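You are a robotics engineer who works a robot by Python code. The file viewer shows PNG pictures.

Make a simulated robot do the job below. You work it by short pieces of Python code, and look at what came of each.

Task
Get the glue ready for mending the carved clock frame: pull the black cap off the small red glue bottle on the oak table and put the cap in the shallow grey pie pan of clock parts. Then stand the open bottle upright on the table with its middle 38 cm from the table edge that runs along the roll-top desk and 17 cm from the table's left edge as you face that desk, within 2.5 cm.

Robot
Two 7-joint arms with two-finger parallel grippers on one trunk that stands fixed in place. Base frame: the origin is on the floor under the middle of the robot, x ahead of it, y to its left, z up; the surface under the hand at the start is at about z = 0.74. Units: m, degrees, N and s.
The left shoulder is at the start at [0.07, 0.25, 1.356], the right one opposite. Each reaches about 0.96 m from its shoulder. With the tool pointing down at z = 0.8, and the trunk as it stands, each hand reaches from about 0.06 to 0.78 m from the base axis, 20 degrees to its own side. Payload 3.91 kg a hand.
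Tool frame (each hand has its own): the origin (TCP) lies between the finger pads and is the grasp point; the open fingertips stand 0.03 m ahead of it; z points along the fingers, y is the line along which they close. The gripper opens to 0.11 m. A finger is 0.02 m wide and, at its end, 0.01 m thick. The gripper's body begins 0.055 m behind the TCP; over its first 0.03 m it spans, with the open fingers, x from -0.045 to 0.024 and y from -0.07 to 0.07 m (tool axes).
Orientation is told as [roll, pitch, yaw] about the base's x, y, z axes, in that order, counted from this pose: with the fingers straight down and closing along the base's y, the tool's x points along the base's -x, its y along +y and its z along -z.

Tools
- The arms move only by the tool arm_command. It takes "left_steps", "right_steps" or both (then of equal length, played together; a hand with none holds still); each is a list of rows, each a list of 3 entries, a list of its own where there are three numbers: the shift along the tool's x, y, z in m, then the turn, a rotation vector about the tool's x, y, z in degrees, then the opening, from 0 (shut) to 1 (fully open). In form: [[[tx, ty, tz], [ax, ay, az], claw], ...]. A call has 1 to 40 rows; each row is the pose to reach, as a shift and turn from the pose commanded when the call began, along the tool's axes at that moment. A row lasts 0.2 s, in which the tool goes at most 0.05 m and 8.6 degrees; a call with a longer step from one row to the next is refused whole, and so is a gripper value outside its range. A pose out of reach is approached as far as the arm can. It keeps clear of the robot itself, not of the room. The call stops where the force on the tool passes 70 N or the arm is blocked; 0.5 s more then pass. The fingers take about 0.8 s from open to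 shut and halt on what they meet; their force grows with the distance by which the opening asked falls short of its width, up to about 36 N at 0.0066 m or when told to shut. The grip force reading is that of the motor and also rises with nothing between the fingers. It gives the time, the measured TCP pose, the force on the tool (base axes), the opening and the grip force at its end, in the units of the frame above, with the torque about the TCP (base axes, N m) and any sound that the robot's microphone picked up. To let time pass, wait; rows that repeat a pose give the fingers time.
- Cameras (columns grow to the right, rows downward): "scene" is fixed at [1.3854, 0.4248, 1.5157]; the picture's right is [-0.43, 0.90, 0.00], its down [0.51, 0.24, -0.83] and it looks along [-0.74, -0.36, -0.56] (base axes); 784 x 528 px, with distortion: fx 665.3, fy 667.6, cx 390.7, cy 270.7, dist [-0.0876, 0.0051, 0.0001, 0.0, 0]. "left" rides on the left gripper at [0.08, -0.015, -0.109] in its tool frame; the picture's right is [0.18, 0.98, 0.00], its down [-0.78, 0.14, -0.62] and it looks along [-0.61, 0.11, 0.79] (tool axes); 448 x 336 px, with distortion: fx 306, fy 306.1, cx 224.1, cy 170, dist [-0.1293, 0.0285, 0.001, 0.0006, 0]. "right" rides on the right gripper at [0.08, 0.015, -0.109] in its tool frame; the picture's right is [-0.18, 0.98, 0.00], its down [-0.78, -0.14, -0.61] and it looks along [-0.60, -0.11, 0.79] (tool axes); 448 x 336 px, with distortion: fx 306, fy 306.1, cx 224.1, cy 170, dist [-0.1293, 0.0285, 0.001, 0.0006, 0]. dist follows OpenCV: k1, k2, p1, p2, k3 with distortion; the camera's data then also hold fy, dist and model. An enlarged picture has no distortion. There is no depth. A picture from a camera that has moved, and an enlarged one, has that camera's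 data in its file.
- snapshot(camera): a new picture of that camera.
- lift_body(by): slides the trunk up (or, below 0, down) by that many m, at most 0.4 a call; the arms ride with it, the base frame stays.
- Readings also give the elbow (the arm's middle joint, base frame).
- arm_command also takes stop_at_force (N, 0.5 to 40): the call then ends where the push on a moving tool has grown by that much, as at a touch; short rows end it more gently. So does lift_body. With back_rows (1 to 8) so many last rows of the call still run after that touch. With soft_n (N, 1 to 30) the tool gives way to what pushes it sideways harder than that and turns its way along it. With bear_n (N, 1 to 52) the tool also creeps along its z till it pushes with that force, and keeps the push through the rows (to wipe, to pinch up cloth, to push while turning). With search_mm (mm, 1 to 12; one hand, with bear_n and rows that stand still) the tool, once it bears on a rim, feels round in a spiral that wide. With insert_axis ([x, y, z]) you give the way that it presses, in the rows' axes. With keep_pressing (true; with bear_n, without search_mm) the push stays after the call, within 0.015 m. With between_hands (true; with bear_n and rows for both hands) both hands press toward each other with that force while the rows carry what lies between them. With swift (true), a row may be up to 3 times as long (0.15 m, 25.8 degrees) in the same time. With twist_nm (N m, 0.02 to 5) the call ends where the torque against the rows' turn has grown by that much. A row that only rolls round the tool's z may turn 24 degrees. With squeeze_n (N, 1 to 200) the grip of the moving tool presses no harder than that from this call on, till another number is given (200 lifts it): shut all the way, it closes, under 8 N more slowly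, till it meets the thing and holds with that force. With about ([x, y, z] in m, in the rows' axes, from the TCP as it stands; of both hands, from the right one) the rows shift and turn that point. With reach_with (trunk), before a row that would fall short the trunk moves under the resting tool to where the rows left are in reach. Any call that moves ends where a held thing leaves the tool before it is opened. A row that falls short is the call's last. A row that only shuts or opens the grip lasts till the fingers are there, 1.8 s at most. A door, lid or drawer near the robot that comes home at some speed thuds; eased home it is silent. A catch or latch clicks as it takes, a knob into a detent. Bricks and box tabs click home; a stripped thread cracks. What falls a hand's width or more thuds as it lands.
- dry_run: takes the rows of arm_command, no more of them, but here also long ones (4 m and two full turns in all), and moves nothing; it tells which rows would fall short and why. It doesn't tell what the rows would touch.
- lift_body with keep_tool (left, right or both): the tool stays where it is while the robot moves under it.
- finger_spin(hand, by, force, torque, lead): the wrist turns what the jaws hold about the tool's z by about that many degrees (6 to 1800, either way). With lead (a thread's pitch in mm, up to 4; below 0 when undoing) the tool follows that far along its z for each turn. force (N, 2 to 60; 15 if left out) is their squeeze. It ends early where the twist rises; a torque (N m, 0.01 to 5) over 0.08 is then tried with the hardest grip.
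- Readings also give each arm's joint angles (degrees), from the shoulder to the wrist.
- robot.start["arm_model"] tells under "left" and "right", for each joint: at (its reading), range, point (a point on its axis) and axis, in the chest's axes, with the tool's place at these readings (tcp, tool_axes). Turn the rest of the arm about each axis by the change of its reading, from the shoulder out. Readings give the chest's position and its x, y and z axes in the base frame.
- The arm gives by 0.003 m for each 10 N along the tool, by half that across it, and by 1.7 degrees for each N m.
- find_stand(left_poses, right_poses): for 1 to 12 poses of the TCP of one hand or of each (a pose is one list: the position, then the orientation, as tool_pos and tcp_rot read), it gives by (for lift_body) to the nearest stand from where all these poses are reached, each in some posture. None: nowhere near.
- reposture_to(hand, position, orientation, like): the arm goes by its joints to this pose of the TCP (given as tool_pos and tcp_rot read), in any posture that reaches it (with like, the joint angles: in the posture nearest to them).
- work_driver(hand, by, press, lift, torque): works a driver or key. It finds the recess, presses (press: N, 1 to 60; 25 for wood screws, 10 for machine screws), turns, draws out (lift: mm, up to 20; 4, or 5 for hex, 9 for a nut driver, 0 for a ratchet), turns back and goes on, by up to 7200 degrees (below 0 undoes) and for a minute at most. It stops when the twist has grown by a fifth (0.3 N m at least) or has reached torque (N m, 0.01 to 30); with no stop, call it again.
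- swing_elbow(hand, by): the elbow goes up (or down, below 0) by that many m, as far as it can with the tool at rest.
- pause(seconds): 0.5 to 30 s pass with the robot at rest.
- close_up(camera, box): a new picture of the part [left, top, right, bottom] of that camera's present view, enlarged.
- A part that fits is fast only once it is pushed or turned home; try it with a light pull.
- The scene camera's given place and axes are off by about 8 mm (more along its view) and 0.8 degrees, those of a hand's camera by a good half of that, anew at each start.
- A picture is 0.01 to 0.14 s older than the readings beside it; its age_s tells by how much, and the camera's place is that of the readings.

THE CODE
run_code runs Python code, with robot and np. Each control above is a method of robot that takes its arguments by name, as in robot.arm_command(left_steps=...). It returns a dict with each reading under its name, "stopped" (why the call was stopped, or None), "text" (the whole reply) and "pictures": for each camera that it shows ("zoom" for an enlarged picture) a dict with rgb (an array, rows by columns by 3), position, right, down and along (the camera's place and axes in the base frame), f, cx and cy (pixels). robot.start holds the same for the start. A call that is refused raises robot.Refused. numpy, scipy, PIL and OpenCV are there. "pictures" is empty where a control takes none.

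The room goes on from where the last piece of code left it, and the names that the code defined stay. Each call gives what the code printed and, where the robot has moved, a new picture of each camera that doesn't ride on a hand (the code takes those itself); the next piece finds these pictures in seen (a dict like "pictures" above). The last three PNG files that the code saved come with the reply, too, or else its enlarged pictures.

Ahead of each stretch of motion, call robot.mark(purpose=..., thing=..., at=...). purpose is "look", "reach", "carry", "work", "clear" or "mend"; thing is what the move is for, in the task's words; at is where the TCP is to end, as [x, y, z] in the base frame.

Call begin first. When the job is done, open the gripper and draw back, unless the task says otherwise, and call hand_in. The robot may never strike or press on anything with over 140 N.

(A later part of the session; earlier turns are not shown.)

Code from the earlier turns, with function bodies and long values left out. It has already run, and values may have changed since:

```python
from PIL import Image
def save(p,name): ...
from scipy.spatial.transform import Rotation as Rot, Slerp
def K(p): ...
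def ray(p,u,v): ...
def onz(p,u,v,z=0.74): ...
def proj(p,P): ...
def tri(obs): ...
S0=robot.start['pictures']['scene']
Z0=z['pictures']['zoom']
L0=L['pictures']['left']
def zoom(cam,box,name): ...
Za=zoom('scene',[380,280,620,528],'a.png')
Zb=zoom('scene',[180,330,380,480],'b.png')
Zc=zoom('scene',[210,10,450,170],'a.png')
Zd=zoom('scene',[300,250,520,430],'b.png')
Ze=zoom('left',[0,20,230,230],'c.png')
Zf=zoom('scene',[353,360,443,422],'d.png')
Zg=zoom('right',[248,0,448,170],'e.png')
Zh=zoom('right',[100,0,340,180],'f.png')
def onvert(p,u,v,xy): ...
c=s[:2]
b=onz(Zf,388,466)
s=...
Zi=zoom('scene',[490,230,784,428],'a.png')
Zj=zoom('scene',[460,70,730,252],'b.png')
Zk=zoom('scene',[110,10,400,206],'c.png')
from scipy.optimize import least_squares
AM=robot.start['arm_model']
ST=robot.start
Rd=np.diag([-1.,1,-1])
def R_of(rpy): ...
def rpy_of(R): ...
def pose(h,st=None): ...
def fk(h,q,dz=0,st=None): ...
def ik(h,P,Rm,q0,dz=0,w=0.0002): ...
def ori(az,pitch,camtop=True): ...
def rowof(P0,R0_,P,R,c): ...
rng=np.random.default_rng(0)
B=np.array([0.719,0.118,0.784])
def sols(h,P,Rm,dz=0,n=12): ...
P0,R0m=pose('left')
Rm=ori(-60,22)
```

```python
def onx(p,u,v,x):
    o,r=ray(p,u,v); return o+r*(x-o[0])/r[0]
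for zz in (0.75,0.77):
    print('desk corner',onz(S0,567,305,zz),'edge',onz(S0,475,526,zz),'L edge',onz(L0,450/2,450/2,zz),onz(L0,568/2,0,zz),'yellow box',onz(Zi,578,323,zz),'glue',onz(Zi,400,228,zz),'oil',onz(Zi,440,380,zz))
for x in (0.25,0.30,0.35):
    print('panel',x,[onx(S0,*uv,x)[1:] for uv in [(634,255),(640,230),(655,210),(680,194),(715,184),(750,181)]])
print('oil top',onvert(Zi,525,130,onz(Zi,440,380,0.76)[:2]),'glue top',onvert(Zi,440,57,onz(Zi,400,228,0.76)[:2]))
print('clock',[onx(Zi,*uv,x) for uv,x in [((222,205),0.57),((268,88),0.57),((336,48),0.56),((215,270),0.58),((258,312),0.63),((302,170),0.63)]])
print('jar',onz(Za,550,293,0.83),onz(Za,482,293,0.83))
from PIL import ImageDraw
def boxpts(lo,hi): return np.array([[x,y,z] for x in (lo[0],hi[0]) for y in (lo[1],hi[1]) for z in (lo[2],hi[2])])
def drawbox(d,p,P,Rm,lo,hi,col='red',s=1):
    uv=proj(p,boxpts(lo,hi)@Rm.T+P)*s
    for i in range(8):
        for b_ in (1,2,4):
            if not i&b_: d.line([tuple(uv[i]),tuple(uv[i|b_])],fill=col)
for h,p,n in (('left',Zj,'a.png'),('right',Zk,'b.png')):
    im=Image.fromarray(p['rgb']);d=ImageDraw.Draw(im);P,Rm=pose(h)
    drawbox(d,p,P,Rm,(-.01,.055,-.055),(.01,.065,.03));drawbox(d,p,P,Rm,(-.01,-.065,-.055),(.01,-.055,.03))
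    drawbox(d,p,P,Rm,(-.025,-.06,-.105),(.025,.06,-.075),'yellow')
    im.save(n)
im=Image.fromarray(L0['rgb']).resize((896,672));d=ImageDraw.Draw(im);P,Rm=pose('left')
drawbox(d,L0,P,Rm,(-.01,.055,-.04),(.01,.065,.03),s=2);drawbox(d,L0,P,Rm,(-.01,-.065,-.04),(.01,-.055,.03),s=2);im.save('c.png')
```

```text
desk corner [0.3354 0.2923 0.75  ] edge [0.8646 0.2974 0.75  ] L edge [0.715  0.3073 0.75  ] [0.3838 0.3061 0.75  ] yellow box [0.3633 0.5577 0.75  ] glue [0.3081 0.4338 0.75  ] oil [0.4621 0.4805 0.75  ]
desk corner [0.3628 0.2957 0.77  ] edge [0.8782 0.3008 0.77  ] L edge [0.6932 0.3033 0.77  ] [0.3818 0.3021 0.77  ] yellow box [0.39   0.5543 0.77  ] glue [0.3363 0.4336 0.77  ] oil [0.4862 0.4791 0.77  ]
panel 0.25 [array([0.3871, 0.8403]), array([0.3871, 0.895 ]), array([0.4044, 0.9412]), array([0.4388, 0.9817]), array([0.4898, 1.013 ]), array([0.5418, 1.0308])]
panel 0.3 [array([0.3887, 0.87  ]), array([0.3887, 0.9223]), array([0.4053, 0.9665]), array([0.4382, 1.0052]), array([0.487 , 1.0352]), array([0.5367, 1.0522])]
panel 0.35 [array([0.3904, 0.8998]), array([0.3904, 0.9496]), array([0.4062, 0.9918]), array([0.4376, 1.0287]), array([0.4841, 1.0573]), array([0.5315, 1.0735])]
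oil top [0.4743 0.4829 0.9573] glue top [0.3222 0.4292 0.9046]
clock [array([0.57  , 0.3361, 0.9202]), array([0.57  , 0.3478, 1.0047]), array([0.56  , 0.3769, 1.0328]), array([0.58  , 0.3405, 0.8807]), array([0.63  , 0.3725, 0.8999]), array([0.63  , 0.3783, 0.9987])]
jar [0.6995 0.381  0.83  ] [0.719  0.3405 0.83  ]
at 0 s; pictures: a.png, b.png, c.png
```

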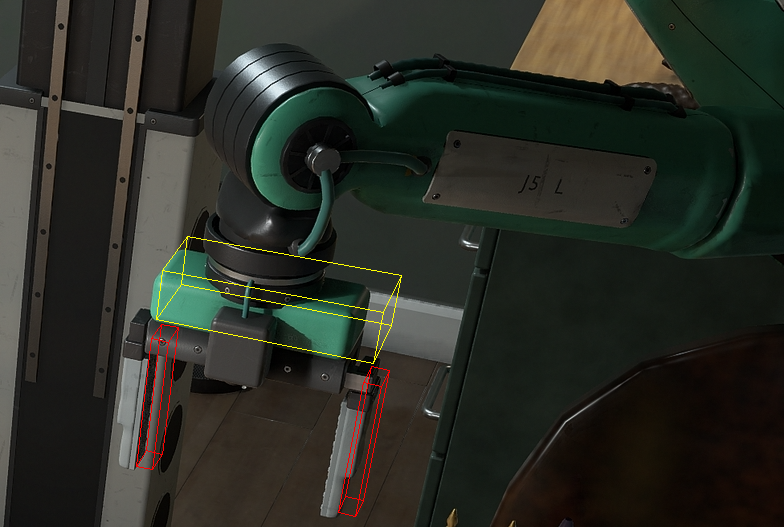

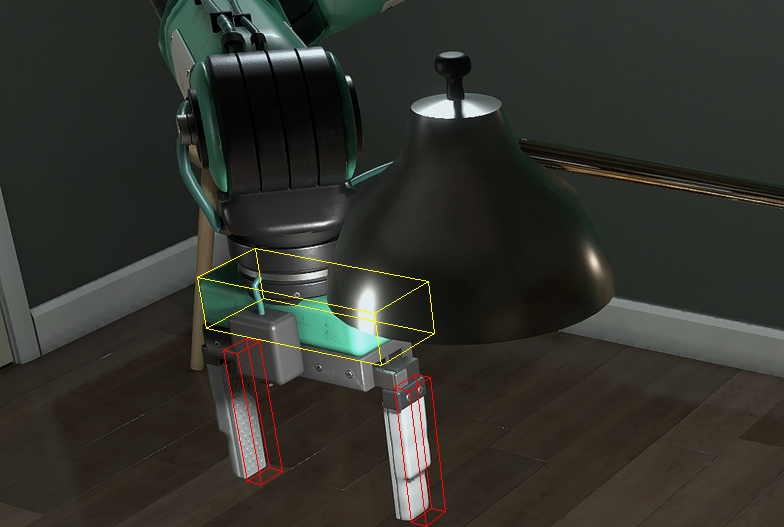

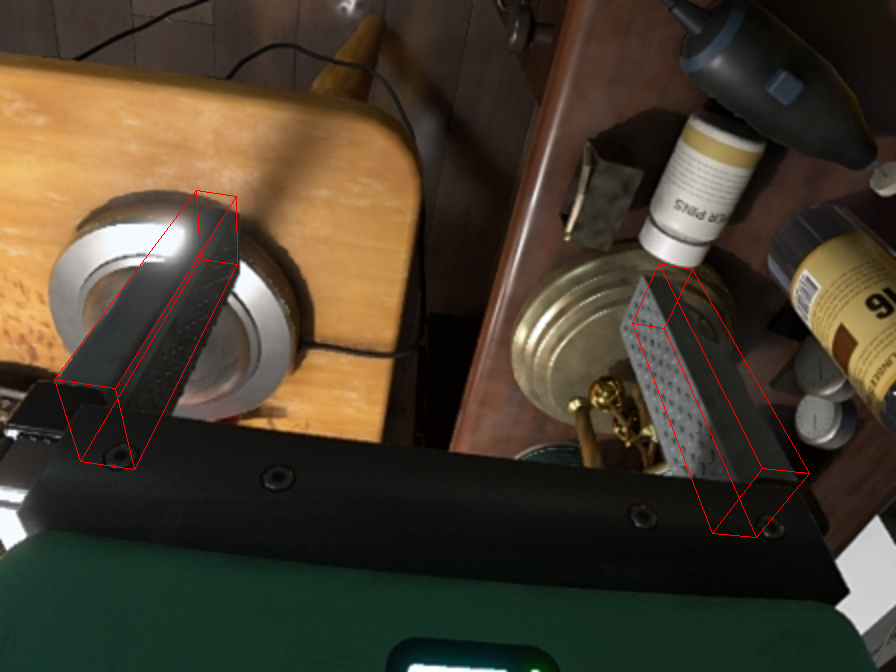

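```python
SC=Rot.from_rotvec(np.array(S0['down'])*0.008-np.array(S0['right'])*0.001).as_matrix()
def fixs(p):
    q=dict(p)
    for k in ('right','down','along'): q[k]=SC@np.array(p[k])
    return q
P,Rm=pose('left');print(proj(fixs(Zj),P+np.array([[0,.06,.03],[0,-.06,.03]])@Rm.T))
P,Rm=pose('right');print(proj(fixs(Zk),P+np.array([[0,.06,.03],[0,-.06,.03]])@Rm.T))
print('bottle',onz(fixs(Zf),388,458),'edge',onz(fixs(S0),480,428),onz(fixs(S0),394,303),onz(fixs(S0),280,270))
def cyl(c,r,z0,z1,s=0.01,top=True):
    n=max(8,int(2*np.pi*r/s));a=np.linspace(0,2*np.pi,n,endpoint=False)
    o=[np.c_[c[0]+r*np.cos(a),c[1]+r*np.sin(a),np.full(n,z)] for z in np.linspace(z0,z1,max(2,int((z1-z0)/s)+1))]
    if top: o+=[np.c_[c[0]+k*np.cos(a),c[1]+k*np.sin(a),np.full(n,z1)] for k in np.arange(0,r,s)]
    return np.vstack(o)
def grid(lo,hi,s=0.01):
    return np.stack(np.meshgrid(*[np.linspace(l,h,max(2,int((h-l)/s)+1)) for l,h in zip(lo,hi)]),-1).reshape(-1,3)
LC=(0.623,0.095)
prof=np.array([[.39,.76],[.39,.92],[.41,.965],[.44,1.005],[.49,1.035],[.54,1.052],[.62,1.055]])
pp=np.vstack([np.linspace(prof[i],prof[i+1],8) for i in range(len(prof)-1)])
OB=dict(pole=np.vstack([cyl(LC,.009,.8,1.26,.005,False),cyl(LC,.015,.8,.87,.005,False)]),
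 lampbase=np.vstack([cyl(LC,.086,.755,.765,.004),cyl(LC,.062,.765,.769,.004),cyl(LC,.05,.77,.782,.005),cyl(LC,.035,.78,.797,.005)]),
 shade=np.vstack([cyl((.765,-.007),.07,1.21,1.27),cyl((.765,-.007),.03,1.27,1.35),np.linspace([.623,.097,1.24],[.765,-.007,1.29],20)]),
 clock=np.vstack([grid((.555,.343,.8),(.635,.47,1.035)),cyl((.585,.405),.085,.76,.8)]),
 jar=cyl((.695,.39),.047,.76,.84),
 panel=np.vstack([np.c_[np.full(len(pp),x),pp] for x in np.arange(.24,.311,.01)]),
 bottles=np.vstack([cyl((.32,.437),.025,.76,.905),cyl((.47,.49),.04,.76,.96)]))
def segd(X,a,b):
    t=np.clip((X-a)@(b-a)/((b-a)@(b-a)),0,1);return np.linalg.norm(X-a-t[:,None]*(b-a),axis=1).min()
def handboxes(h,w):
    cy=-.015 if h=='left' else .015
    return dict(f1=((-.01,w/2,0),(.01,w/2+.01,.03)),f2=((-.01,-w/2-.01,0),(.01,-w/2,.03)),g1=((-.011,w/2,-.07),(.011,w/2+.015,.005)),g2=((-.011,-w/2-.015,-.07),(.011,-w/2,.005)),
      body=((-.026,-.06,-.11),(.026,.06,-.055)),box=((-.046,-.02,-.1),(0,.02,-.055)),cam=((0,cy-.025,-.14),(.105,cy+.025,-.088)))
def clear(h,P,Rm,w,q=None,ob=None):
    out={}
    if q is not None: _,_,pt,ax=fk(h,q)
    for n,X in (ob or OB).items():
        Y=(X-P)@Rm;ds={}
        for k,(lo,hi) in handboxes(h,w).items():
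            ds[k]=np.linalg.norm(np.maximum(0,np.maximum(np.array(lo)-Y,Y-np.array(hi))),axis=1).min()
        W=P-0.19*Rm[:,2]
        ds['neck']=segd(X,W,P-0.13*Rm[:,2])-.04
        if q is not None:
            ds['wrist']=segd(X,W-.025*ax[5],W+.025*ax[5])-.047
            ds['fore']=segd(X,W,pt[3])-.048;ds['upper']=segd(X,pt[1],pt[3])-.06
        k=min(ds,key=ds.get);out[n]=(k,round(float(ds[k]),3))
    return out
def near(c,t=0.05): return {k:v for k,v in c.items() if v[1]<t}
q0=np.array(ST['left_joint angles']);print('start',near(clear('left',*pose('left'),.11,q0)))
B=np.array([0.715,0.124,0.785])
for az,p in ((-45,30),(-50,25),(-50,30),(-55,30),(-55,35),(-60,35)):
    Rm=ori(az,p);P=B-0.018*Rm[:,2]
    for like in ([24,4,-8,49,79,-44,90],[41,24,-74,49,150,-20,63]):
        q,e=ik('left',P,Rm,np.array(like,float));print(az,p,q.round(),near(clear('left',P,Rm,.04,q)))
```

```text
[[334.6995 504.8169]
 [134.4792 458.4854]]
[[414.3847 515.1897]
 [250.1473 474.0701]]
bottle [0.7163 0.1237 0.74  ] edge [0.6883 0.251  0.74  ] [ 0.4579 -0.0035  0.74  ] [ 0.4585 -0.2634  0.74  ]
start {'panel': ('upper', 0.013)}
-45 30 [ 21.   5.  -9.  56.  67. -40. 106.] {'pole': ('body', 0.011), 'lampbase': ('f1', 0.005), 'clock': ('wrist', 0.032)}
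-45 30 [ 43.  27. -79.  56. 158.  -9.  76.] {'pole': ('body', 0.011), 'lampbase': ('f1', 0.005), 'clock': ('fore', 0.013), 'panel': ('upper', 0.03)}
-50 25 [ 23.   5.  -8.  51.  79. -45.  91.] {'pole': ('body', 0.02), 'lampbase': ('f1', 0.006), 'clock': ('wrist', 0.019)}
-50 25 [ 39.  24. -70.  51. 156. -21.  68.] {'pole': ('body', 0.02), 'lampbase': ('f1', 0.006), 'clock': ('fore', 0.004), 'panel': ('upper', 0.02)}
-50 30 [ 23.   6. -11.  53.  72. -44. 100.] {'pole': ('body', 0.017), 'lampbase': ('f1', 0.005), 'clock': ('wrist', 0.022)}
-50 30 [ 44.  26. -80.  53. 155. -16.  77.] {'pole': ('body', 0.017), 'lampbase': ('f1', 0.005), 'clock': ('fore', 0.002), 'panel': ('upper', 0.036)}
-55 30 [ 26.   7. -11.  49.  75. -49.  95.] {'pole': ('body', 0.024), 'lampbase': ('f1', 0.005), 'clock': ('wrist', 0.013), 'jar': ('wrist', 0.049)}
-55 30 [ 45.  25. -79.  49. 153. -23.  76.] {'pole': ('body', 0.024), 'lampbase': ('f1', 0.005), 'clock': ('fore', -0.007), 'panel': ('upper', 0.042)}
-55 35 [ 26.   8. -14.  52.  68. -49. 103.] {'pole': ('body', 0.021), 'lampbase': ('f1', 0.005), 'clock': ('wrist', 0.018)}
-55 35 [ 50.  26. -89.  52. 152. -19.  84.] {'pole': ('body', 0.021), 'lampbase': ('f1', 0.005), 'clock': ('fore', -0.008)}
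-60 35 [ 29.   8. -15.  48.  71. -53.  98.] {'pole': ('body', 0.027), 'lampbase': ('f1', 0.005), 'clock': ('wrist', 0.011), 'jar': ('wrist', 0.043)}
-60 35 [ 50.  25. -87.  48. 149. -26.  82.] {'pole': ('body', 0.027), 'lampbase': ('f1', 0.005), 'clock': ('fore', -0.014), 'jar': ('wrist', 0.048)}
at 0 s; pictures: none, as the robot has not moved
```

```python
C=np.array([0.716,0.1245,0.828])
P0,R0m=pose('right')
for az,p in ((80,55),(90,55),(90,45),(100,55)):
    Rm=ori(az,p,False);P=C-0.016*Rm[:,2]
    print(az,p,robot.dry_run(right_steps=[rowof(P0,R0m,P,Rm,0.4)])['text'])
    for dz in (0,-0.06):
        q,e=ik('right',P,Rm,np.array(ST['right_joint angles']),dz);print('   ',dz,q.round(),round(e,3),near(clear('right',P,Rm,.035)))
P0,R0m=pose('left')
for az,p,M in ((-25,28,(0.55,-0.08,0.82)),(-25,28,(0.63,-0.128,0.765)),(-35,28,(0.55,-0.08,0.82))):
    Rm=ori(az,p);print('left',az,p,M);sols('left',np.array(M)-0.018*Rm[:,2],Rm,dz=-0.06)
Zl=zoom('scene',[540,0,784,290],'a.png')
```

```text
80 55 every row is in reach
    0 [ 55. -12. -62.  19.  81. -50. -68.] 0.002 {'pole': ('body', 0.015), 'lampbase': ('f1', 0.038)}
    -0.06 [ 57.  -3. -67.  39.  78. -54. -52.] 0.001 {'pole': ('body', 0.015), 'lampbase': ('f1', 0.038)}
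90 55 right hand would fall short: row 1 (row 1: the arm is stretched; short by 0.011 m and 3.0 degrees; the last pose is in reach with the trunk moved by -0.05 m; with reach_with the robot looks for a place from which the rows are in reach)
    0 [ 59. -17. -58.   7.  84. -54. -85.] 0.046 {'pole': ('body', 0.024), 'lampbase': ('f1', 0.036)}
    -0.06 [ 58.  -8. -63.  28.  82. -60. -70.] 0.001 {'pole': ('body', 0.024), 'lampbase': ('f1', 0.036)}
90 45 right hand would fall short: row 1 (row 1: the arm is stretched; short by 0.013 m and 3.0 degrees; the last pose is in reach with the trunk moved by -0.05 m; with reach_with the robot looks for a place from which the rows are in reach)
    0 [ 57. -15. -50.   7.  91. -54. -95.] 0.056 {'pole': ('body', 0.024), 'lampbase': ('f1', 0.037)}
    -0.06 [ 55.  -7. -55.  28.  87. -59. -79.] 0.001 {'pole': ('body', 0.024), 'lampbase': ('f1', 0.037)}
100 55 right hand would fall short: row 1 (row 1: joint 4 at its end (1 is at the shoulder); short by 0.03 m and 8.0 degrees; the last pose is in reach with the trunk moved by -0.1 m; with reach_with the robot looks for a place from which the rows are in reach)
    0 [ 59. -17. -57.   6.  84. -58. -94.] 0.113 {'pole': ('body', 0.028), 'lampbase': ('f1', 0.035)}
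    -0.06 [ 63. -16. -58.   8.  85. -65. -90.] 0.016 {'pole': ('body', 0.028), 'lampbase': ('f1', 0.035)}
left -25 28 (0.55, -0.08, 0.82)
   [-10. -23. -16.  94.  -3. -31. 156.] elb [0.02 0.09 0.93] wr [ 0.384 -0.002  0.918]
   [ 26.  16. -73.  94. 155.  50.  67.] elb [0.25 0.34 0.95] wr [ 0.384 -0.002  0.918]
   [  51.   16. -105.   94.  -19.  -60.  -83.] elb [0.37 0.34 1.05] wr [ 0.384 -0.002  0.918]
   [ 43.  18. -94.  94. 158.  57.  87.] elb [0.33 0.35 1.01] wr [ 0.384 -0.002  0.918]
   [ -4.  -8. -30.  94. 164.  34.   8.] elb [0.06 0.18 0.9 ] wr [ 0.384 -0.002  0.918]
   [  9.   6. -50.  94. 156.  41.  40.] elb [0.14 0.28 0.9 ] wr [ 0.384 -0.002  0.918]
   [  -4.   -8.  -30.   94.  -16.  -34. -172.] elb [0.06 0.18 0.9 ] wr [ 0.384 -0.002  0.918]
left -25 28 (0.63, -0.128, 0.765)
   [  6. -23. -15.  69. -11. -20. 169.] elb [0.13 0.09 0.94] wr [ 0.464 -0.05   0.863]
   [ 45.   6. -95.  69. -23. -44. -87.] elb [0.35 0.27 1.01] wr [ 0.464 -0.05   0.863]
   [  7. -20. -20.  69. 164.  21.   0.] elb [0.14 0.11 0.93] wr [ 0.464 -0.05   0.863]
   [ 24.   0. -59.  69. 151.  33.  59.] elb [0.24 0.24 0.93] wr [ 0.464 -0.05   0.863]
   [  25.    1.  -61.   69.  -29.  -34. -119.] elb [0.25 0.24 0.94] wr [ 0.464 -0.05   0.863]
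left -35 28 (0.55, -0.08, 0.82)
   [ -9. -23. -12.  95.  15. -38. 134.] elb [0.03 0.09 0.93] wr [0.4   0.025 0.918]
   [  17.   14.  -58.   95.  -12.  -37. -141.] elb [0.19 0.33 0.92] wr [0.4   0.025 0.918]
   [  35.   21.  -82.   95.  -19.  -42. -111.] elb [0.29 0.37 0.99] wr [0.4   0.025 0.918]
   [  -9.  -23.  -11.   95. -164.   38.  -47.] elb [0.03 0.09 0.93] wr [0.4   0.027 0.917]
   [ 29.  20. -74.  95. 162.  40.  60.] elb [0.26 0.37 0.96] wr [0.4   0.025 0.918]
at 0 s; pictures: scene, a.png
```

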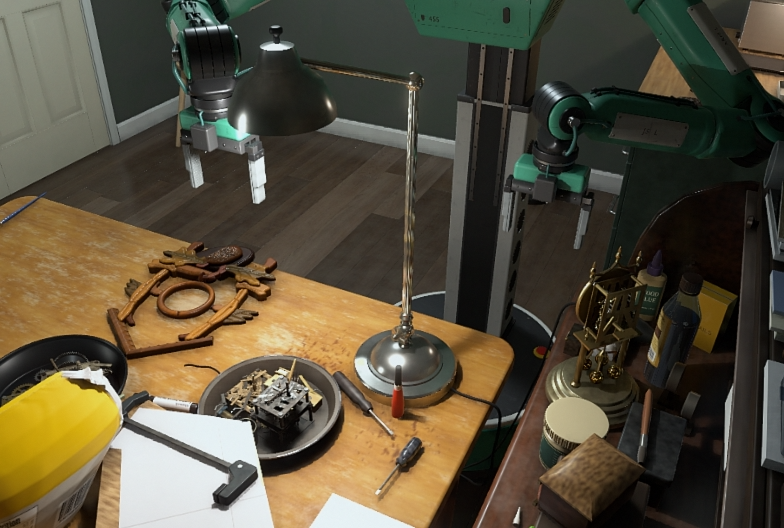

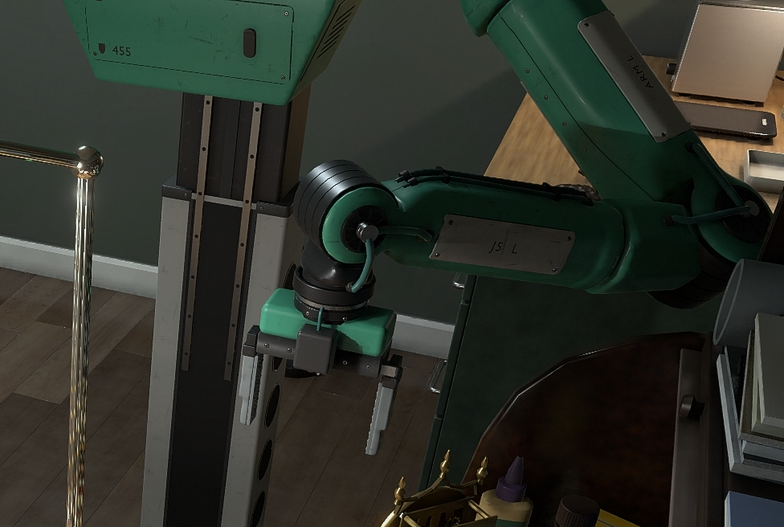

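```python
OB['desktop']=grid((.25,.52,1.04),(.9,.6,1.12),.02)
OB['table']=grid((.458,-.5,.74),(.9,.251,.7401),.01)
M=np.array([0.575,-0.11,0.825]);RL=ori(-28,28)
PW=M-0.075*RL[:,2]+[0,0,0.07]
q0=np.array(ST['left_joint angles'])
for like in ([45,15,-92,85,-20,-45,-95],[45,15,-92,85,158,45,85],[35,15,-75,85,-20,-45,-110]):
    q1,e=ik('left',PW,RL,np.array(like,float));print(q1.round(),e)
    for s in np.linspace(0,1,11):
        q=q0+(q1-q0)*s;P,Rm,pt,ax=fk('left',q);print('  ',round(s,1),P.round(3),'el',pt[3].round(3),near(clear('left',P,Rm,.11,q),.09))
```

```text
[ 44.  19. -93. 102. -18. -59. -99.] 6.299823925102036e-05
   0.0 [0.428 0.254 0.978] el [0.197 0.539 1.111] {'panel': ('upper', 0.013), 'desktop': ('fore', -0.019)}
   0.1 [0.449 0.229 0.961] el [0.211 0.524 1.101] {'panel': ('upper', -0.001), 'desktop': ('upper', -0.021)}
   0.2 [0.468 0.203 0.946] el [0.225 0.508 1.093] {'panel': ('upper', -0.008), 'desktop': ('upper', -0.032)}
   0.3 [0.486 0.175 0.935] el [0.24  0.491 1.087] {'panel': ('upper', -0.012), 'desktop': ('upper', -0.029)}
   0.4 [0.502 0.144 0.926] el [0.254 0.474 1.081] {'pole': ('f1', 0.068), 'panel': ('upper', -0.011), 'desktop': ('upper', -0.014)}
   0.5 [0.515 0.111 0.921] el [0.268 0.457 1.078] {'pole': ('f1', 0.029), 'panel': ('upper', -0.006), 'desktop': ('upper', 0.003)}
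   0.6 [0.524 0.075 0.919] el [0.282 0.439 1.075] {'pole': ('f1', 0.038), 'panel': ('upper', 0.001), 'desktop': ('upper', 0.022)}
   0.7 [0.53  0.038 0.92 ] el [0.296 0.421 1.074] {'pole': ('f2', 0.081), 'panel': ('upper', 0.009), 'desktop': ('upper', 0.04)}
   0.8 [ 0.531 -0.     0.922] el [0.31  0.402 1.075] {'pole': ('f2', 0.07), 'panel': ('upper', 0.019), 'desktop': ('upper', 0.058)}
   0.9 [ 0.527 -0.04   0.926] el [0.323 0.383 1.076] {'pole': ('f2', 0.089), 'panel': ('upper', 0.032), 'desktop': ('upper', 0.077)}
   1.0 [ 0.517 -0.079  0.93 ] el [0.335 0.364 1.079] {'panel': ('upper', 0.049)}
[ 44.  19. -93. 102. 162.  59.  81.] 6.628976610625679e-05
   0.0 [0.428 0.254 0.978] el [0.197 0.539 1.111] {'panel': ('upper', 0.013), 'desktop': ('fore', -0.019)}
   0.1 [0.421 0.165 0.971] el [0.211 0.524 1.101] {'panel': ('upper', -0.001), 'desktop': ('upper', -0.021)}
   0.2 [0.412 0.084 0.985] el [0.225 0.508 1.093] {'panel': ('upper', -0.008), 'desktop': ('upper', -0.032)}
   0.3 [0.407 0.017 1.012] el [0.239 0.491 1.086] {'panel': ('upper', -0.012), 'desktop': ('upper', -0.029)}
   0.4 [ 0.414 -0.034  1.043] el [0.254 0.474 1.081] {'panel': ('upper', -0.011), 'desktop': ('upper', -0.014)}
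   0.5 [ 0.432 -0.07   1.066] el [0.268 0.457 1.077] {'panel': ('upper', -0.007), 'desktop': ('upper', 0.003)}
   0.6 [ 0.458 -0.092  1.073] el [0.282 0.439 1.075] {'panel': ('upper', 0.001), 'desktop': ('upper', 0.022)}
   0.7 [ 0.486 -0.104  1.06 ] el [0.296 0.421 1.074] {'panel': ('upper', 0.009), 'desktop': ('upper', 0.04)}
   0.8 [ 0.509 -0.107  1.028] el [0.309 0.402 1.074] {'panel': ('upper', 0.019), 'desktop': ('upper', 0.058)}
   0.9 [ 0.52  -0.099  0.981] el [0.322 0.383 1.076] {'panel': ('upper', 0.032), 'desktop': ('upper', 0.077)}
   1.0 [ 0.517 -0.079  0.93 ] el [0.335 0.364 1.079] {'panel': ('upper', 0.049)}
[  31.   18.  -78.  102.  -20.  -55. -113.] 5.148724216504685e-05
   0.0 [0.428 0.254 0.978] el [0.197 0.539 1.111] {'panel': ('upper', 0.013), 'desktop': ('fore', -0.019)}
   0.1 [0.449 0.231 0.96 ] el [0.206 0.523 1.098] {'clock': ('g1', 0.089), 'panel': ('upper', -0.0), 'desktop': ('upper', -0.016)}
   0.2 [0.468 0.206 0.944] el [0.215 0.507 1.087] {'panel': ('upper', -0.01), 'desktop': ('upper', -0.022)}
   0.3 [0.486 0.179 0.931] el [0.223 0.49  1.076] {'panel': ('upper', -0.018), 'desktop': ('upper', -0.02)}
   0.4 [0.501 0.149 0.922] el [0.231 0.473 1.066] {'pole': ('f1', 0.071), 'panel': ('upper', -0.023), 'desktop': ('upper', -0.009)}
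   0.5 [0.514 0.117 0.915] el [0.239 0.455 1.058] {'pole': ('f1', 0.03), 'panel': ('upper', -0.023), 'desktop': ('upper', 0.006)}
   0.6 [0.523 0.082 0.913] el [0.247 0.436 1.05 ] {'pole': ('f1', 0.036), 'panel': ('upper', -0.019), 'desktop': ('upper', 0.024)}
   0.7 [0.529 0.045 0.913] el [0.254 0.417 1.043] {'pole': ('f2', 0.08), 'lampbase': ('f2', 0.087), 'panel': ('upper', -0.015), 'bottles': ('upper', 0.085), 'desktop': ('upper', 0.043)}
   0.8 [0.53  0.005 0.917] el [0.261 0.398 1.038] {'pole': ('f2', 0.067), 'lampbase': ('f2', 0.088), 'panel': ('upper', -0.007), 'bottles': ('upper', 0.08), 'desktop': ('upper', 0.063)}
   0.9 [ 0.526 -0.036  0.922] el [0.267 0.378 1.033] {'pole': ('f2', 0.085), 'panel': ('upper', 0.007), 'bottles': ('upper', 0.079), 'desktop': ('upper', 0.082)}
   1.0 [ 0.517 -0.079  0.93 ] el [0.273 0.358 1.029] {'panel': ('upper', 0.02), 'bottles': ('upper', 0.081)}
at 0 s; pictures: none, as the robot has not moved
```

```python
def bright(p,name,g=0.5,s=1):
    a=(255*(np.array(p['rgb'])/255.)**g).astype(np.uint8);im=Image.fromarray(a)
    im.resize((int(im.width*s),int(im.height*s)),Image.LANCZOS).save(name)
Zm=zoom('scene',[545,190,725,311],'a.png');bright(Zm,'a.png')
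Zn=zoom('scene',[584,100,784,235],'b.png');bright(Zn,'b.png')
bright(S0,'c.png',0.55,1.8)
```

```text
at 0 s; pictures: a.png, b.png, c.png
```

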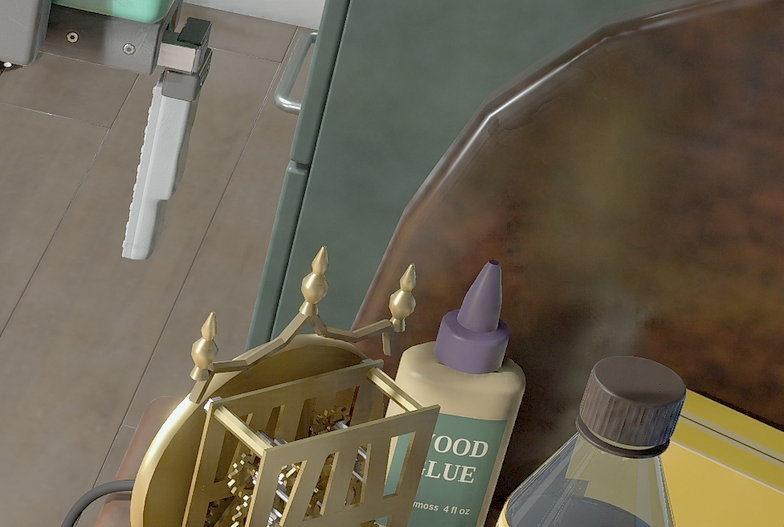

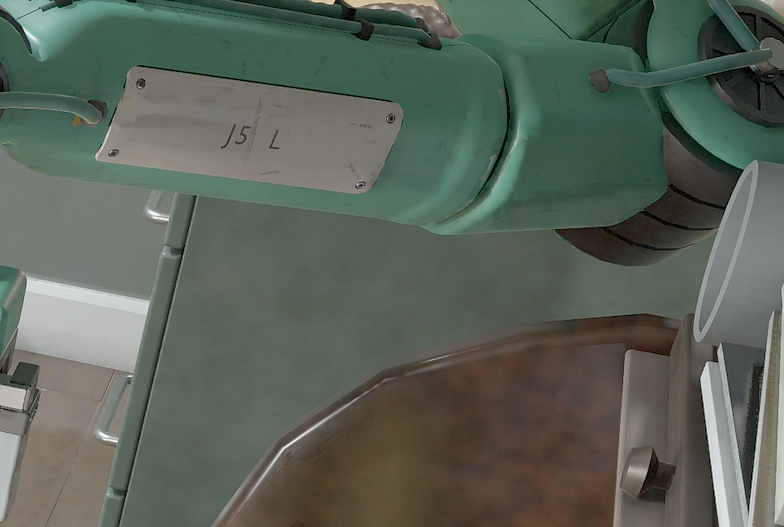

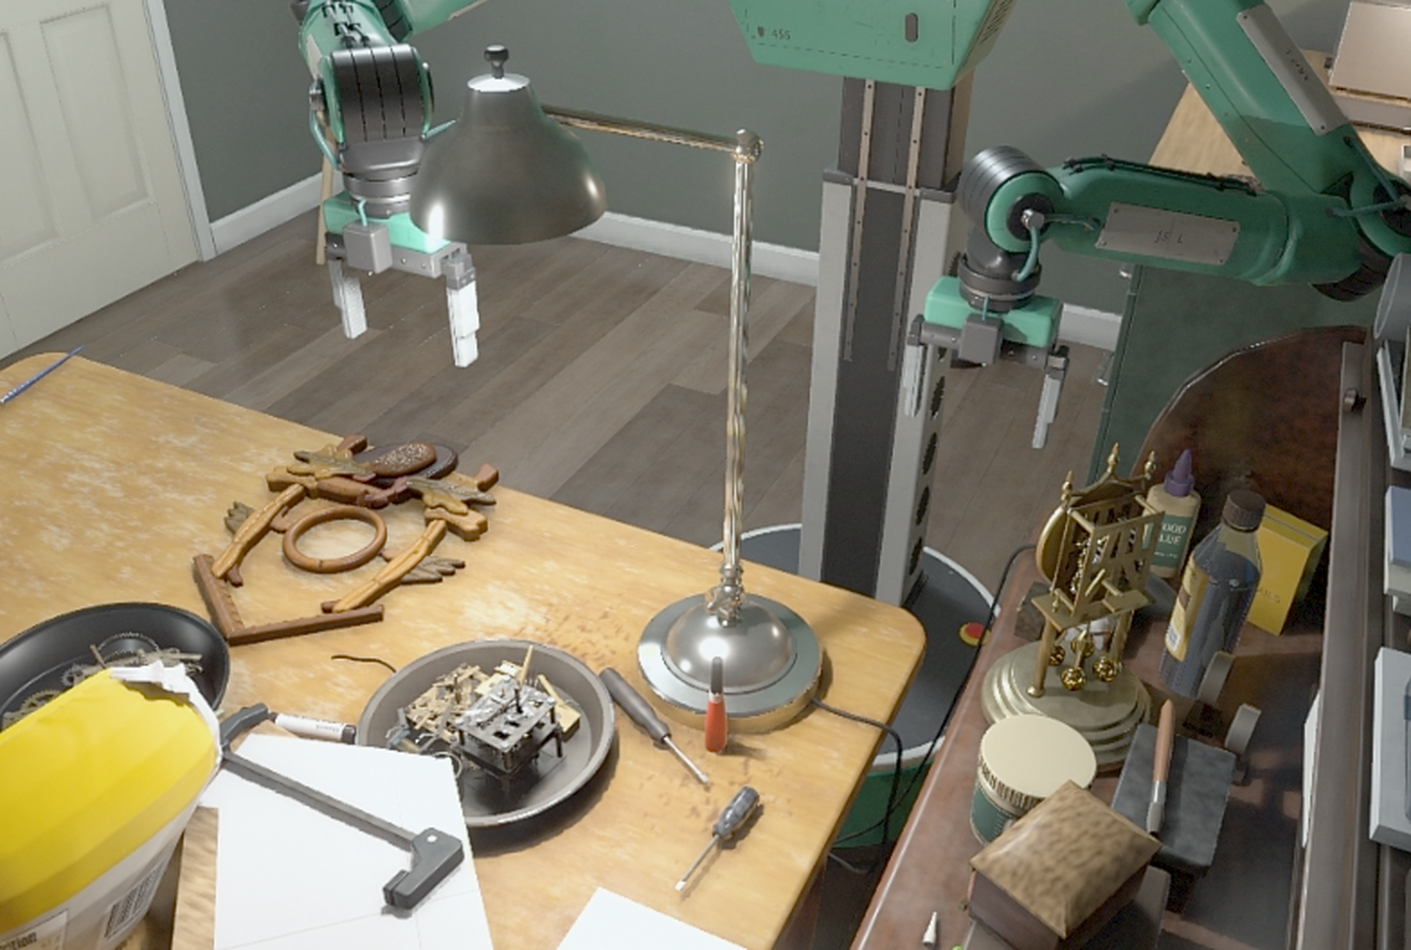

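```python
cx=onz(fixs(Zm),152,399,0.762);print(cx)
xp=cx[0]+0.005
prof=np.array([onx(fixs(p),u,v,xp) for p,u,v in [(Zm,350,335),(Zm,405,208),(Zm,483,107),(Zm,605,27),(Zn,530,323),(Zn,640,314),(Zn,690,317)]]);print(prof)
print('elbow hub',proj(fixs(Zn),ST['left_elbow']),'roll',[onx(fixs(Zn),u,v,x) for x in (.3,.4) for u,v in [(755,160),(697,340)]])
prof=np.vstack([prof,prof[-1]+[0,.1,0]])[:,1:]
pp=np.vstack([np.linspace(prof[i],prof[i+1],8) for i in range(len(prof)-1)])
OB['panel']=np.vstack([np.c_[np.full(len(pp),x),pp] for x in np.arange(xp,xp+.031,.01)])
OB['desktop']=np.vstack([grid((xp,.555,prof[-1,1]-.01),(.9,.62,prof[-1,1]),.02),grid((.26,.55,1.02),(.9,.62,1.13),.02)])
for like in ([60,12,-110,100,162,62,95],[72,8,-125,100,160,65,110],[60,12,-110,100,-18,-62,-85]):
    q1,e=ik('left',PW,RL,np.array(like,float));print(q1.round(),e)
    for s in np.linspace(0,1,11):
        q=q0+(q1-q0)*s;P,Rm,pt,ax=fk('left',q);print('  ',round(s,1),P.round(3),'el',pt[3].round(3),near(clear('left',P,Rm,.11,q),.09))
```

```text
[0.2649 0.3126 0.762 ]
[[0.2699 0.3909 0.8243]
 [0.2699 0.4    0.8928]
 [0.2699 0.4198 0.9473]
 [0.2699 0.4563 0.9931]
 [0.2699 0.5084 1.0286]
 [0.2699 0.549  1.0418]
 [0.2699 0.5678 1.0445]]
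elbow hub [[667.1931 101.5962]] roll [array([0.3   , 0.5665, 1.1278]), array([0.3   , 0.5695, 1.0477]), array([0.4   , 0.5535, 1.1635]), array([0.4   , 0.5561, 1.0908])]
[  55.   18. -106.  102.  164.   63.   94.] 0.00019112472126780873
   0.0 [0.428 0.254 0.978] el [0.197 0.539 1.111] {'panel': ('upper', 0.041), 'desktop': ('upper', 0.004)}
   0.1 [0.421 0.16  0.972] el [0.216 0.523 1.103] {'panel': ('upper', 0.025), 'desktop': ('upper', -0.008)}
   0.2 [0.409 0.075 0.987] el [0.236 0.506 1.097] {'panel': ('upper', 0.015), 'desktop': ('upper', -0.008)}
   0.3 [0.402 0.005 1.015] el [0.255 0.488 1.094] {'panel': ('upper', 0.01), 'desktop': ('upper', 0.003)}
   0.4 [ 0.404 -0.049  1.046] el [0.275 0.47  1.093] {'panel': ('upper', 0.015), 'desktop': ('upper', 0.021)}
   0.5 [ 0.418 -0.087  1.067] el [0.295 0.451 1.094] {'panel': ('upper', 0.026), 'desktop': ('upper', 0.039)}
   0.6 [ 0.441 -0.113  1.072] el [0.314 0.432 1.097] {'panel': ('upper', 0.041), 'desktop': ('upper', 0.059)}
   0.7 [ 0.469 -0.126  1.056] el [0.333 0.413 1.102] {'panel': ('upper', 0.059), 'desktop': ('upper', 0.078)}
   0.8 [ 0.493 -0.127  1.022] el [0.35  0.393 1.11 ] {'panel': ('upper', 0.081)}
   0.9 [ 0.509 -0.112  0.977] el [0.367 0.373 1.119] {}
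   1.0 [ 0.517 -0.079  0.93 ] el [0.383 0.353 1.13 ] {}
[  55.   18. -106.  102.  164.   63.   94.] 0.0009006288883887436
   0.0 [0.428 0.254 0.978] el [0.197 0.539 1.111] {'panel': ('upper', 0.041), 'desktop': ('upper', 0.004)}
   0.1 [0.421 0.16  0.972] el [0.216 0.523 1.103] {'panel': ('upper', 0.025), 'desktop': ('upper', -0.008)}
   0.2 [0.409 0.075 0.987] el [0.236 0.506 1.097] {'panel': ('upper', 0.015), 'desktop': ('upper', -0.008)}
   0.3 [0.401 0.005 1.015] el [0.256 0.488 1.094] {'panel': ('upper', 0.01), 'desktop': ('upper', 0.003)}
   0.4 [ 0.404 -0.049  1.046] el [0.276 0.47  1.093] {'panel': ('upper', 0.015), 'desktop': ('upper', 0.021)}
   0.5 [ 0.418 -0.087  1.067] el [0.295 0.451 1.094] {'panel': ('upper', 0.027), 'desktop': ('upper', 0.039)}
   0.6 [ 0.441 -0.113  1.072] el [0.315 0.432 1.097] {'panel': ('upper', 0.041), 'desktop': ('upper', 0.059)}
   0.7 [ 0.468 -0.127  1.056] el [0.333 0.412 1.103] {'panel': ('upper', 0.06), 'desktop': ('upper', 0.078)}
   0.8 [ 0.492 -0.127  1.022] el [0.351 0.393 1.11 ] {'panel': ('upper', 0.082)}
   0.9 [ 0.509 -0.112  0.977] el [0.368 0.373 1.12 ] {}
   1.0 [ 0.517 -0.079  0.93 ] el [0.384 0.353 1.131] {}
[  58.   17. -110.  102.  -15.  -64.  -83.] 1.086324149863199e-05
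   0.0 [0.428 0.254 0.978] el [0.197 0.539 1.111] {'panel': ('upper', 0.041), 'desktop': ('upper', 0.004)}
   0.1 [0.448 0.224 0.962] el [0.218 0.522 1.103] {'panel': ('upper', 0.025), 'desktop': ('upper', -0.009)}
   0.2 [0.467 0.193 0.949] el [0.239 0.504 1.098] {'panel': ('upper', 0.014), 'desktop': ('upper', -0.009)}
   0.3 [0.484 0.16  0.939] el [0.26  0.486 1.096] {'panel': ('upper', 0.012), 'desktop': ('upper', 0.005)}
   0.4 [0.499 0.126 0.933] el [0.282 0.467 1.096] {'pole': ('f1', 0.059), 'panel': ('upper', 0.019), 'desktop': ('upper', 0.023)}
   0.5 [0.511 0.091 0.929] el [0.303 0.448 1.099] {'pole': ('f1', 0.032), 'panel': ('upper', 0.032), 'desktop': ('upper', 0.042)}
   0.6 [0.52  0.055 0.928] el [0.323 0.428 1.104] {'pole': ('f1', 0.056), 'panel': ('upper', 0.05), 'desktop': ('upper', 0.062)}
   0.7 [0.525 0.02  0.928] el [0.343 0.408 1.111] {'pole': ('cam', 0.087), 'panel': ('upper', 0.072), 'desktop': ('upper', 0.082)}
   0.8 [ 0.527 -0.015  0.929] el [0.362 0.388 1.121] {'pole': ('f2', 0.083)}
   0.9 [ 0.524 -0.049  0.93 ] el [0.38  0.368 1.132] {}
   1.0 [ 0.517 -0.079  0.93 ] el [0.396 0.347 1.146] {}
at 0 s; pictures: none, as the robot has not moved
```

```python
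OB['cabinet']=grid((-.12,.35,.8),(-.04,.7,1.04),.02)
def ik3(h,P,Rm,q0,j3,dz=0):
    lo,hi=np.array(AM[h]['range']).T
    def e(q):
        p,R,_,_=fk(h,q,dz);return np.r_[(p-P)*5,Rot.from_matrix(R@Rm.T).as_rotvec(),0.002*(q[2]-j3)]
    s=least_squares(e,np.clip(q0,lo+.1,hi-.1),bounds=(lo,hi),x_scale=30);return s.x,np.linalg.norm(s.fun[:6])
M=np.array([0.575,-0.13,0.797])
OBs={k:v for k,v in OB.items() if k not in('table','jar','shade')}
for az in (-25,-33):
  RL=ori(az,25);PW=M-0.08*RL[:,2]+[0,0,0.07]
  for base in ([20,10,-60,90,-15,-40,-130],[20,10,-60,90,160,40,50]):
    for j3 in (-35,-45,-55,-65):
        q1,e=ik3('left',PW,RL,np.array(base,float),j3);best={}
        for s in np.linspace(0.05,1,20):
            q=q0+(q1-q0)*s;P,Rm,pt,ax=fk('left',q)
            for k,v in near(clear('left',P,Rm,.11,q,OBs),.08).items():
                if k not in best or v[1]<best[k][1]: best[k]=v
        print(az,q1.round(),round(e,3),pt[3].round(2),best)
```

```text
-25 [  -6.   -8.  -35.   96.  -25.  -32. -164.] 0.0 [0.05 0.18 0.96] {'panel': ('upper', 0.028), 'desktop': ('upper', 0.009), 'pole': ('f1', 0.033), 'lampbase': ('f2', 0.069)}
-25 [   1.   -0.  -45.   96.  -30.  -37. -146.] 0.0 [0.09 0.24 0.96] {'panel': ('upper', 0.026), 'desktop': ('upper', 0.008), 'pole': ('f1', 0.027), 'lampbase': ('f2', 0.062)}
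-25 [   9.    6.  -55.   96.  -32.  -43. -132.] 0.0 [0.14 0.28 0.96] {'panel': ('upper', 0.023), 'desktop': ('upper', 0.006), 'pole': ('f1', 0.026), 'lampbase': ('f2', 0.06)}
-25 [  16.   11.  -65.   96.  -32.  -48. -120.] 0.0 [0.19 0.31 0.98] {'panel': ('upper', 0.016), 'desktop': ('upper', 0.004), 'pole': ('f1', 0.021), 'lampbase': ('f2', 0.06)}
-25 [ -6.  -8. -35.  96. 155.  32.  16.] 0.0 [0.05 0.18 0.96] {'panel': ('upper', 0.028), 'desktop': ('upper', 0.009)}
-25 [  1.  -0. -45.  96. 150.  37.  34.] 0.0 [0.09 0.24 0.96] {'panel': ('upper', 0.026), 'desktop': ('upper', 0.008)}
-25 [  9.   6. -55.  96. 148.  43.  48.] 0.0 [0.14 0.28 0.96] {'panel': ('upper', 0.023), 'desktop': ('upper', 0.006)}
-25 [ 16.  11. -65.  96. 148.  48.  60.] 0.0 [0.19 0.31 0.98] {'panel': ('upper', 0.016), 'desktop': ('upper', 0.004)}
-33 [  -1.   -1.  -38.   97.   -9.  -32. -172.] 0.0 [0.08 0.23 0.96] {'panel': ('upper', 0.028), 'desktop': ('upper', 0.008), 'pole': ('f1', 0.038), 'lampbase': ('f2', 0.07)}
-33 [   4.    4.  -45.   97.  -15.  -34. -157.] 0.0 [0.11 0.27 0.96] {'panel': ('upper', 0.026), 'desktop': ('upper', 0.007), 'pole': ('f1', 0.032), 'lampbase': ('f2', 0.065)}
-33 [  11.   10.  -55.   97.  -20.  -37. -141.] 0.0 [0.16 0.31 0.97] {'panel': ('upper', 0.022), 'desktop': ('upper', 0.006), 'pole': ('f1', 0.025), 'lampbase': ('f2', 0.062)}
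-33 [  19.   15.  -65.   97.  -24.  -40. -127.] 0.0 [0.2  0.33 0.99] {'panel': ('upper', 0.014), 'desktop': ('upper', 0.004), 'pole': ('f1', 0.019), 'lampbase': ('f2', 0.06)}
-33 [  3.   4. -45.  97. 164.  34.  23.] 0.008 [0.11 0.26 0.96] {'panel': ('upper', 0.026), 'desktop': ('upper', 0.007)}
-33 [  4.   5. -46.  97. 164.  34.  25.] 0.001 [0.11 0.27 0.96] {'panel': ('upper', 0.026), 'desktop': ('upper', 0.007)}
-33 [ 11.  10. -55.  97. 159.  37.  40.] 0.0 [0.16 0.31 0.97] {'panel': ('upper', 0.022), 'desktop': ('upper', 0.006)}
-33 [ 18.  15. -65.  97. 156.  40.  53.] 0.0 [0.2  0.33 0.99] {'panel': ('upper', 0.014), 'desktop': ('upper', 0.004)}
at 0 s; pictures: none, as the robot has not moved
```

```python
RL=ori(-25,25);PW=M-0.08*RL[:,2]+[0,0,0.07]
q1,e=ik3('left',PW,RL,np.array([1,0,-45,96,150,37,34.]),-42)
path=np.array([fk('left',q0+(q1-q0)*s)[0] for s in np.linspace(0,1,11)]);print(path)
def upd(r):
    global ST
    ST={**ST,**{k:v for k,v in r.items() if k not in('pictures',)}}
    print(r['text']);return r
assert path[:,0].min()>0.33 and path[:,2].min()>0.85
robot.mark(purpose='reach',thing='small red glue bottle (left hand to the handover place)',at=[float(v) for v in PW])
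r=upd(robot.reposture_to(hand='left',position=[float(v) for v in PW],orientation=[float(v) for v in rpy_of(RL)],like=[float(v) for v in q1]))
L1=robot.snapshot(camera='left')['pictures']['left'];bright(L1,'a.png',1,2)
```

```text
[[ 0.4279  0.2539  0.9783]
 [ 0.4188  0.1665  0.9646]
 [ 0.4117  0.0858  0.9739]
 [ 0.4133  0.0196  0.9996]
 [ 0.4271 -0.0278  1.031 ]
 [ 0.4525 -0.0559  1.0561]
 [ 0.4846 -0.0685  1.0646]
 [ 0.5151 -0.0719  1.0505]
 [ 0.5344 -0.0739  1.0137]
 [ 0.5342 -0.0815  0.9602]
 [ 0.5093 -0.0994  0.9008]]
time_s: 4.4
left_tool_pos: [0.5091, -0.0994, 0.9009]
left_tcp_rot: [-0.5, 65.2, 154.3]
left_wrist_force: [-0.9, -0.1, 0.9]
left_torque: [0.01, 0.04, 0.01]
left_gripper_width: 0.1098
left_finger_force: 0.0
left_joint angles: [-1.1, -1.8, -42.4, 96.7, 150.9, 35.8, 29.5]
left_elbow: [0.0777, 0.2236, 0.958]
right_tool_pos: [0.6643, -0.1968, 1.0585]
right_tcp_rot: [0.0, 0.1, 0.0]
right_wrist_force: [-0.7, -0.1, -0.4]
right_torque: [0.0, 0.0, 0.03]
right_gripper_width: 0.1102
right_finger_force: 0.0
right_joint angles: [67.9, 32.9, -70.9, 83.3, 70.8, -94.1, 46.6]
right_elbow: [0.3939, -0.4517, 1.2319]
trunk travel left (down, up): [-0.791, 0.149]
chest position: [0.0039, -0.0017, 1.3563]
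chest axes: [[1.0, 0.0, -0.0033], [0.0, 1.0, 0.001], [0.0033, -0.001, 1.0]]
at 4 s; pictures: scene, a.png
```

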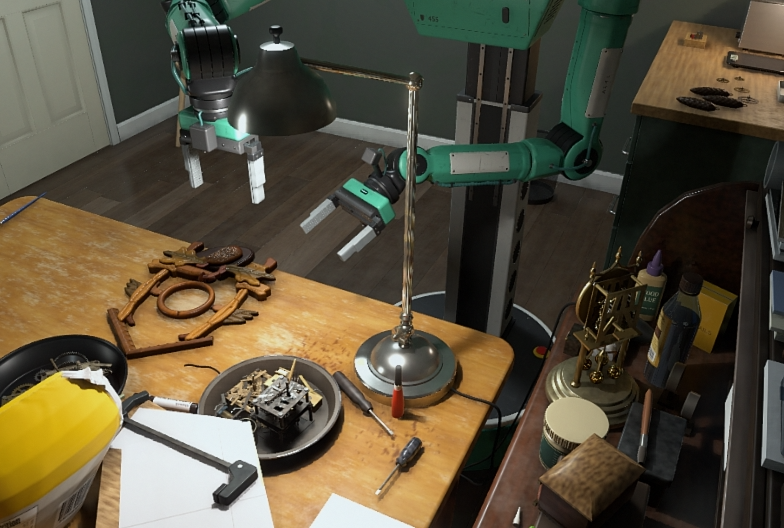

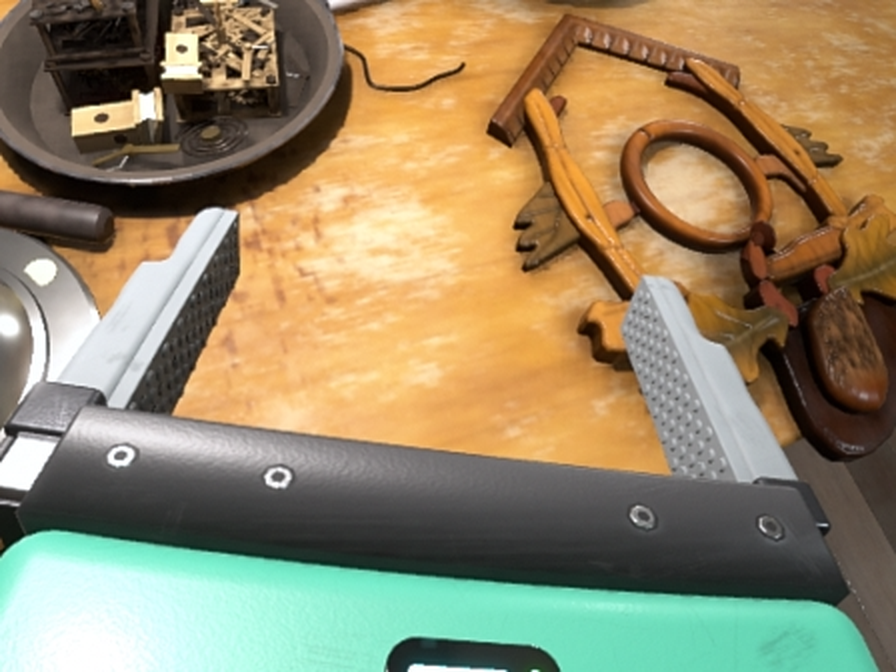

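```python
RR=ori(90,52,False);PRE=C-0.07*RR[:,2]
robot.mark(purpose='reach',thing='small red glue bottle',at=[float(v) for v in PRE])
r=upd(robot.lift_body(by=-0.07))
from math import comb
def curve(P0,R0_,ctrl,R1,n,c0,c1,rend=1.0,cend=0.7):
    pts=[np.array(P0)]+[np.array(c,float) for c in ctrl];m=len(pts)-1
    sl=Slerp([0,1],Rot.from_matrix([R0_,R1]));out=[]
    for i in range(1,n+1):
        t=i/n;s=0.5-0.5*np.cos(np.pi*t)
        P=sum(comb(m,k)*s**k*(1-s)**(m-k)*pts[k] for k in range(m+1))
        sr=0.5-0.5*np.cos(np.pi*min(1,t/rend))
        out.append((P,sl(sr).as_matrix(),c0+(c1-c0)*min(1,t/cend)))
    return out
def torows(h,path):
    P0,R0_=pose(h);return [rowof(P0,R0_,P,Rm,c) for P,Rm,c in path]
def handcloud(h,P,Rm,w):
    X=np.vstack([grid(lo,hi,.008) for lo,hi in handboxes(h,w).values()]+[grid((-.05,-.05,-.24),(.05,.05,-.11),.02)]);return X@Rm.T+P
OB['pan']=np.vstack([cyl((.806,-.053),.11,.77,.777,.005,False),cyl((.83,-.02),.06,.76,.83),cyl((.785,-.1),.05,.76,.79)])
def check(h,path,t=.06,extra=None):
    o='left' if h=='right' else 'right'
    ob={k:v for k,v in OB.items() if k not in('jar','cabinet','desktop')};ob['other']=extra if extra is not None else handcloud(o,*pose(o),ST[o+'_gripper_width'])
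    q=np.array(ST[h+'_joint angles'],float)
    for P,Rm,c in path:
        q,e=ik(h,P,Rm,q);print(P.round(3),q.round(),round(e,3),near(clear(h,P,Rm,c*.11,q,ob),t))
    print(robot.dry_run(**{h+'_steps':torows(h,path)})['text'])
P0,R0m=pose('right')
pathR=curve(P0,R0m,[(0.70,-0.10,0.93),(0.722,0.03,0.915),PRE],RR,24,1,0.32,rend=0.9,cend=0.5)
check('right',pathR)
```

```text
time_s: 5.8
left_tool_pos: [0.5097, -0.0995, 0.8308]
left_tcp_rot: [-0.5, 65.2, 154.3]
left_wrist_force: [-0.2, 1.2, 0.1]
left_torque: [-0.02, -0.02, -0.04]
left_gripper_width: 0.1098
left_finger_force: 0.0
left_joint angles: [-1.3, -2.0, -42.2, 96.8, 151.0, 35.7, 29.1]
left_elbow: [0.0764, 0.2258, 0.8889]
right_tool_pos: [0.6647, -0.1966, 0.99]
right_tcp_rot: [0.0, 0.1, 0.0]
right_wrist_force: [-0.1, -0.6, 0.2]
right_torque: [0.0, 0.04, -0.01]
right_gripper_width: 0.1102
right_finger_force: 0.1
right_joint angles: [67.9, 32.9, -70.8, 83.3, 70.8, -94.1, 46.5]
right_elbow: [0.3935, -0.4492, 1.1586]
trunk travel left (down, up): [-0.721, 0.219]
chest position: [0.0038, -0.0014, 1.2852]
chest axes: [[1.0, 0.0, -0.0031], [0.0, 1.0, 0.001], [0.0031, -0.001, 1.0]]
[ 0.665 -0.195  0.989] [ 68.  32. -71.  82.  71. -94.  46.] 0.0 {}
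[ 0.666 -0.192  0.987] [ 68.  32. -71.  82.  71. -93.  44.] 0.0 {}
[ 0.669 -0.185  0.983] [ 68.  32. -71.  82.  70. -92.  42.] 0.0 {}
[ 0.672 -0.177  0.979] [ 67.  31. -71.  81.  70. -90.  39.] 0.0 {}
[ 0.675 -0.166  0.973] [ 67.  30. -71.  81.  70. -88.  36.] 0.0 {}
[ 0.679 -0.152  0.966] [ 66.  29. -71.  80.  69. -85.  32.] 0.0 {}
[ 0.684 -0.137  0.959] [ 66.  28. -72.  79.  69. -82.  27.] 0.0 {}
[ 0.688 -0.12   0.952] [ 65.  27. -72.  78.  69. -79.  21.] 0.0 {}
[ 0.693 -0.101  0.945] [ 64.  25. -72.  77.  70. -76.  15.] 0.0 {}
[ 0.698 -0.081  0.939] [ 64.  24. -71.  75.  70. -73.   8.] 0.0 {}
[ 0.702 -0.061  0.932] [ 63.  22. -71.  72.  72. -70.   0.] 0.0 {}
[ 0.706 -0.041  0.926] [ 62.  20. -71.  70.  73. -68.  -7.] 0.0 {}
[ 0.709 -0.021  0.92 ] [ 62.  17. -70.  67.  75. -66. -16.] 0.0 {}
[ 0.712 -0.002  0.915] [ 61.  15. -70.  64.  77. -64. -24.] 0.0 {}
[0.714 0.015 0.91 ] [ 61.  13. -69.  61.  79. -63. -32.] 0.0 {'pan': ('f2', 0.059)}
[0.715 0.03  0.905] [ 60.  11. -68.  58.  81. -62. -39.] 0.0 {}
[0.716 0.043 0.9  ] [ 60.   9. -68.  54.  83. -62. -46.] 0.0 {'pole': ('body', 0.055)}
[0.717 0.054 0.896] [ 60.   7. -67.  52.  84. -62. -52.] 0.0 {'pole': ('body', 0.049)}
[0.717 0.063 0.893] [ 60.   5. -66.  49.  85. -62. -57.] 0.0 {'pole': ('body', 0.045)}
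[0.717 0.07  0.889] [ 60.   4. -66.  47.  86. -62. -60.] 0.0 {'pole': ('body', 0.041)}
[0.717 0.075 0.887] [ 60.   3. -66.  46.  87. -62. -62.] 0.0 {'pole': ('body', 0.038)}
[0.716 0.079 0.885] [ 60.   3. -66.  45.  87. -62. -62.] 0.0 {'pole': ('body', 0.036)}
[0.716 0.081 0.884] [ 60.   2. -66.  45.  87. -62. -62.] 0.0 {'pole': ('body', 0.034)}
[0.716 0.081 0.883] [ 60.   2. -66.  45.  87. -62. -62.] 0.0 {'pole': ('body', 0.034)}
every row is in reach
at 6 s; pictures: scene
```

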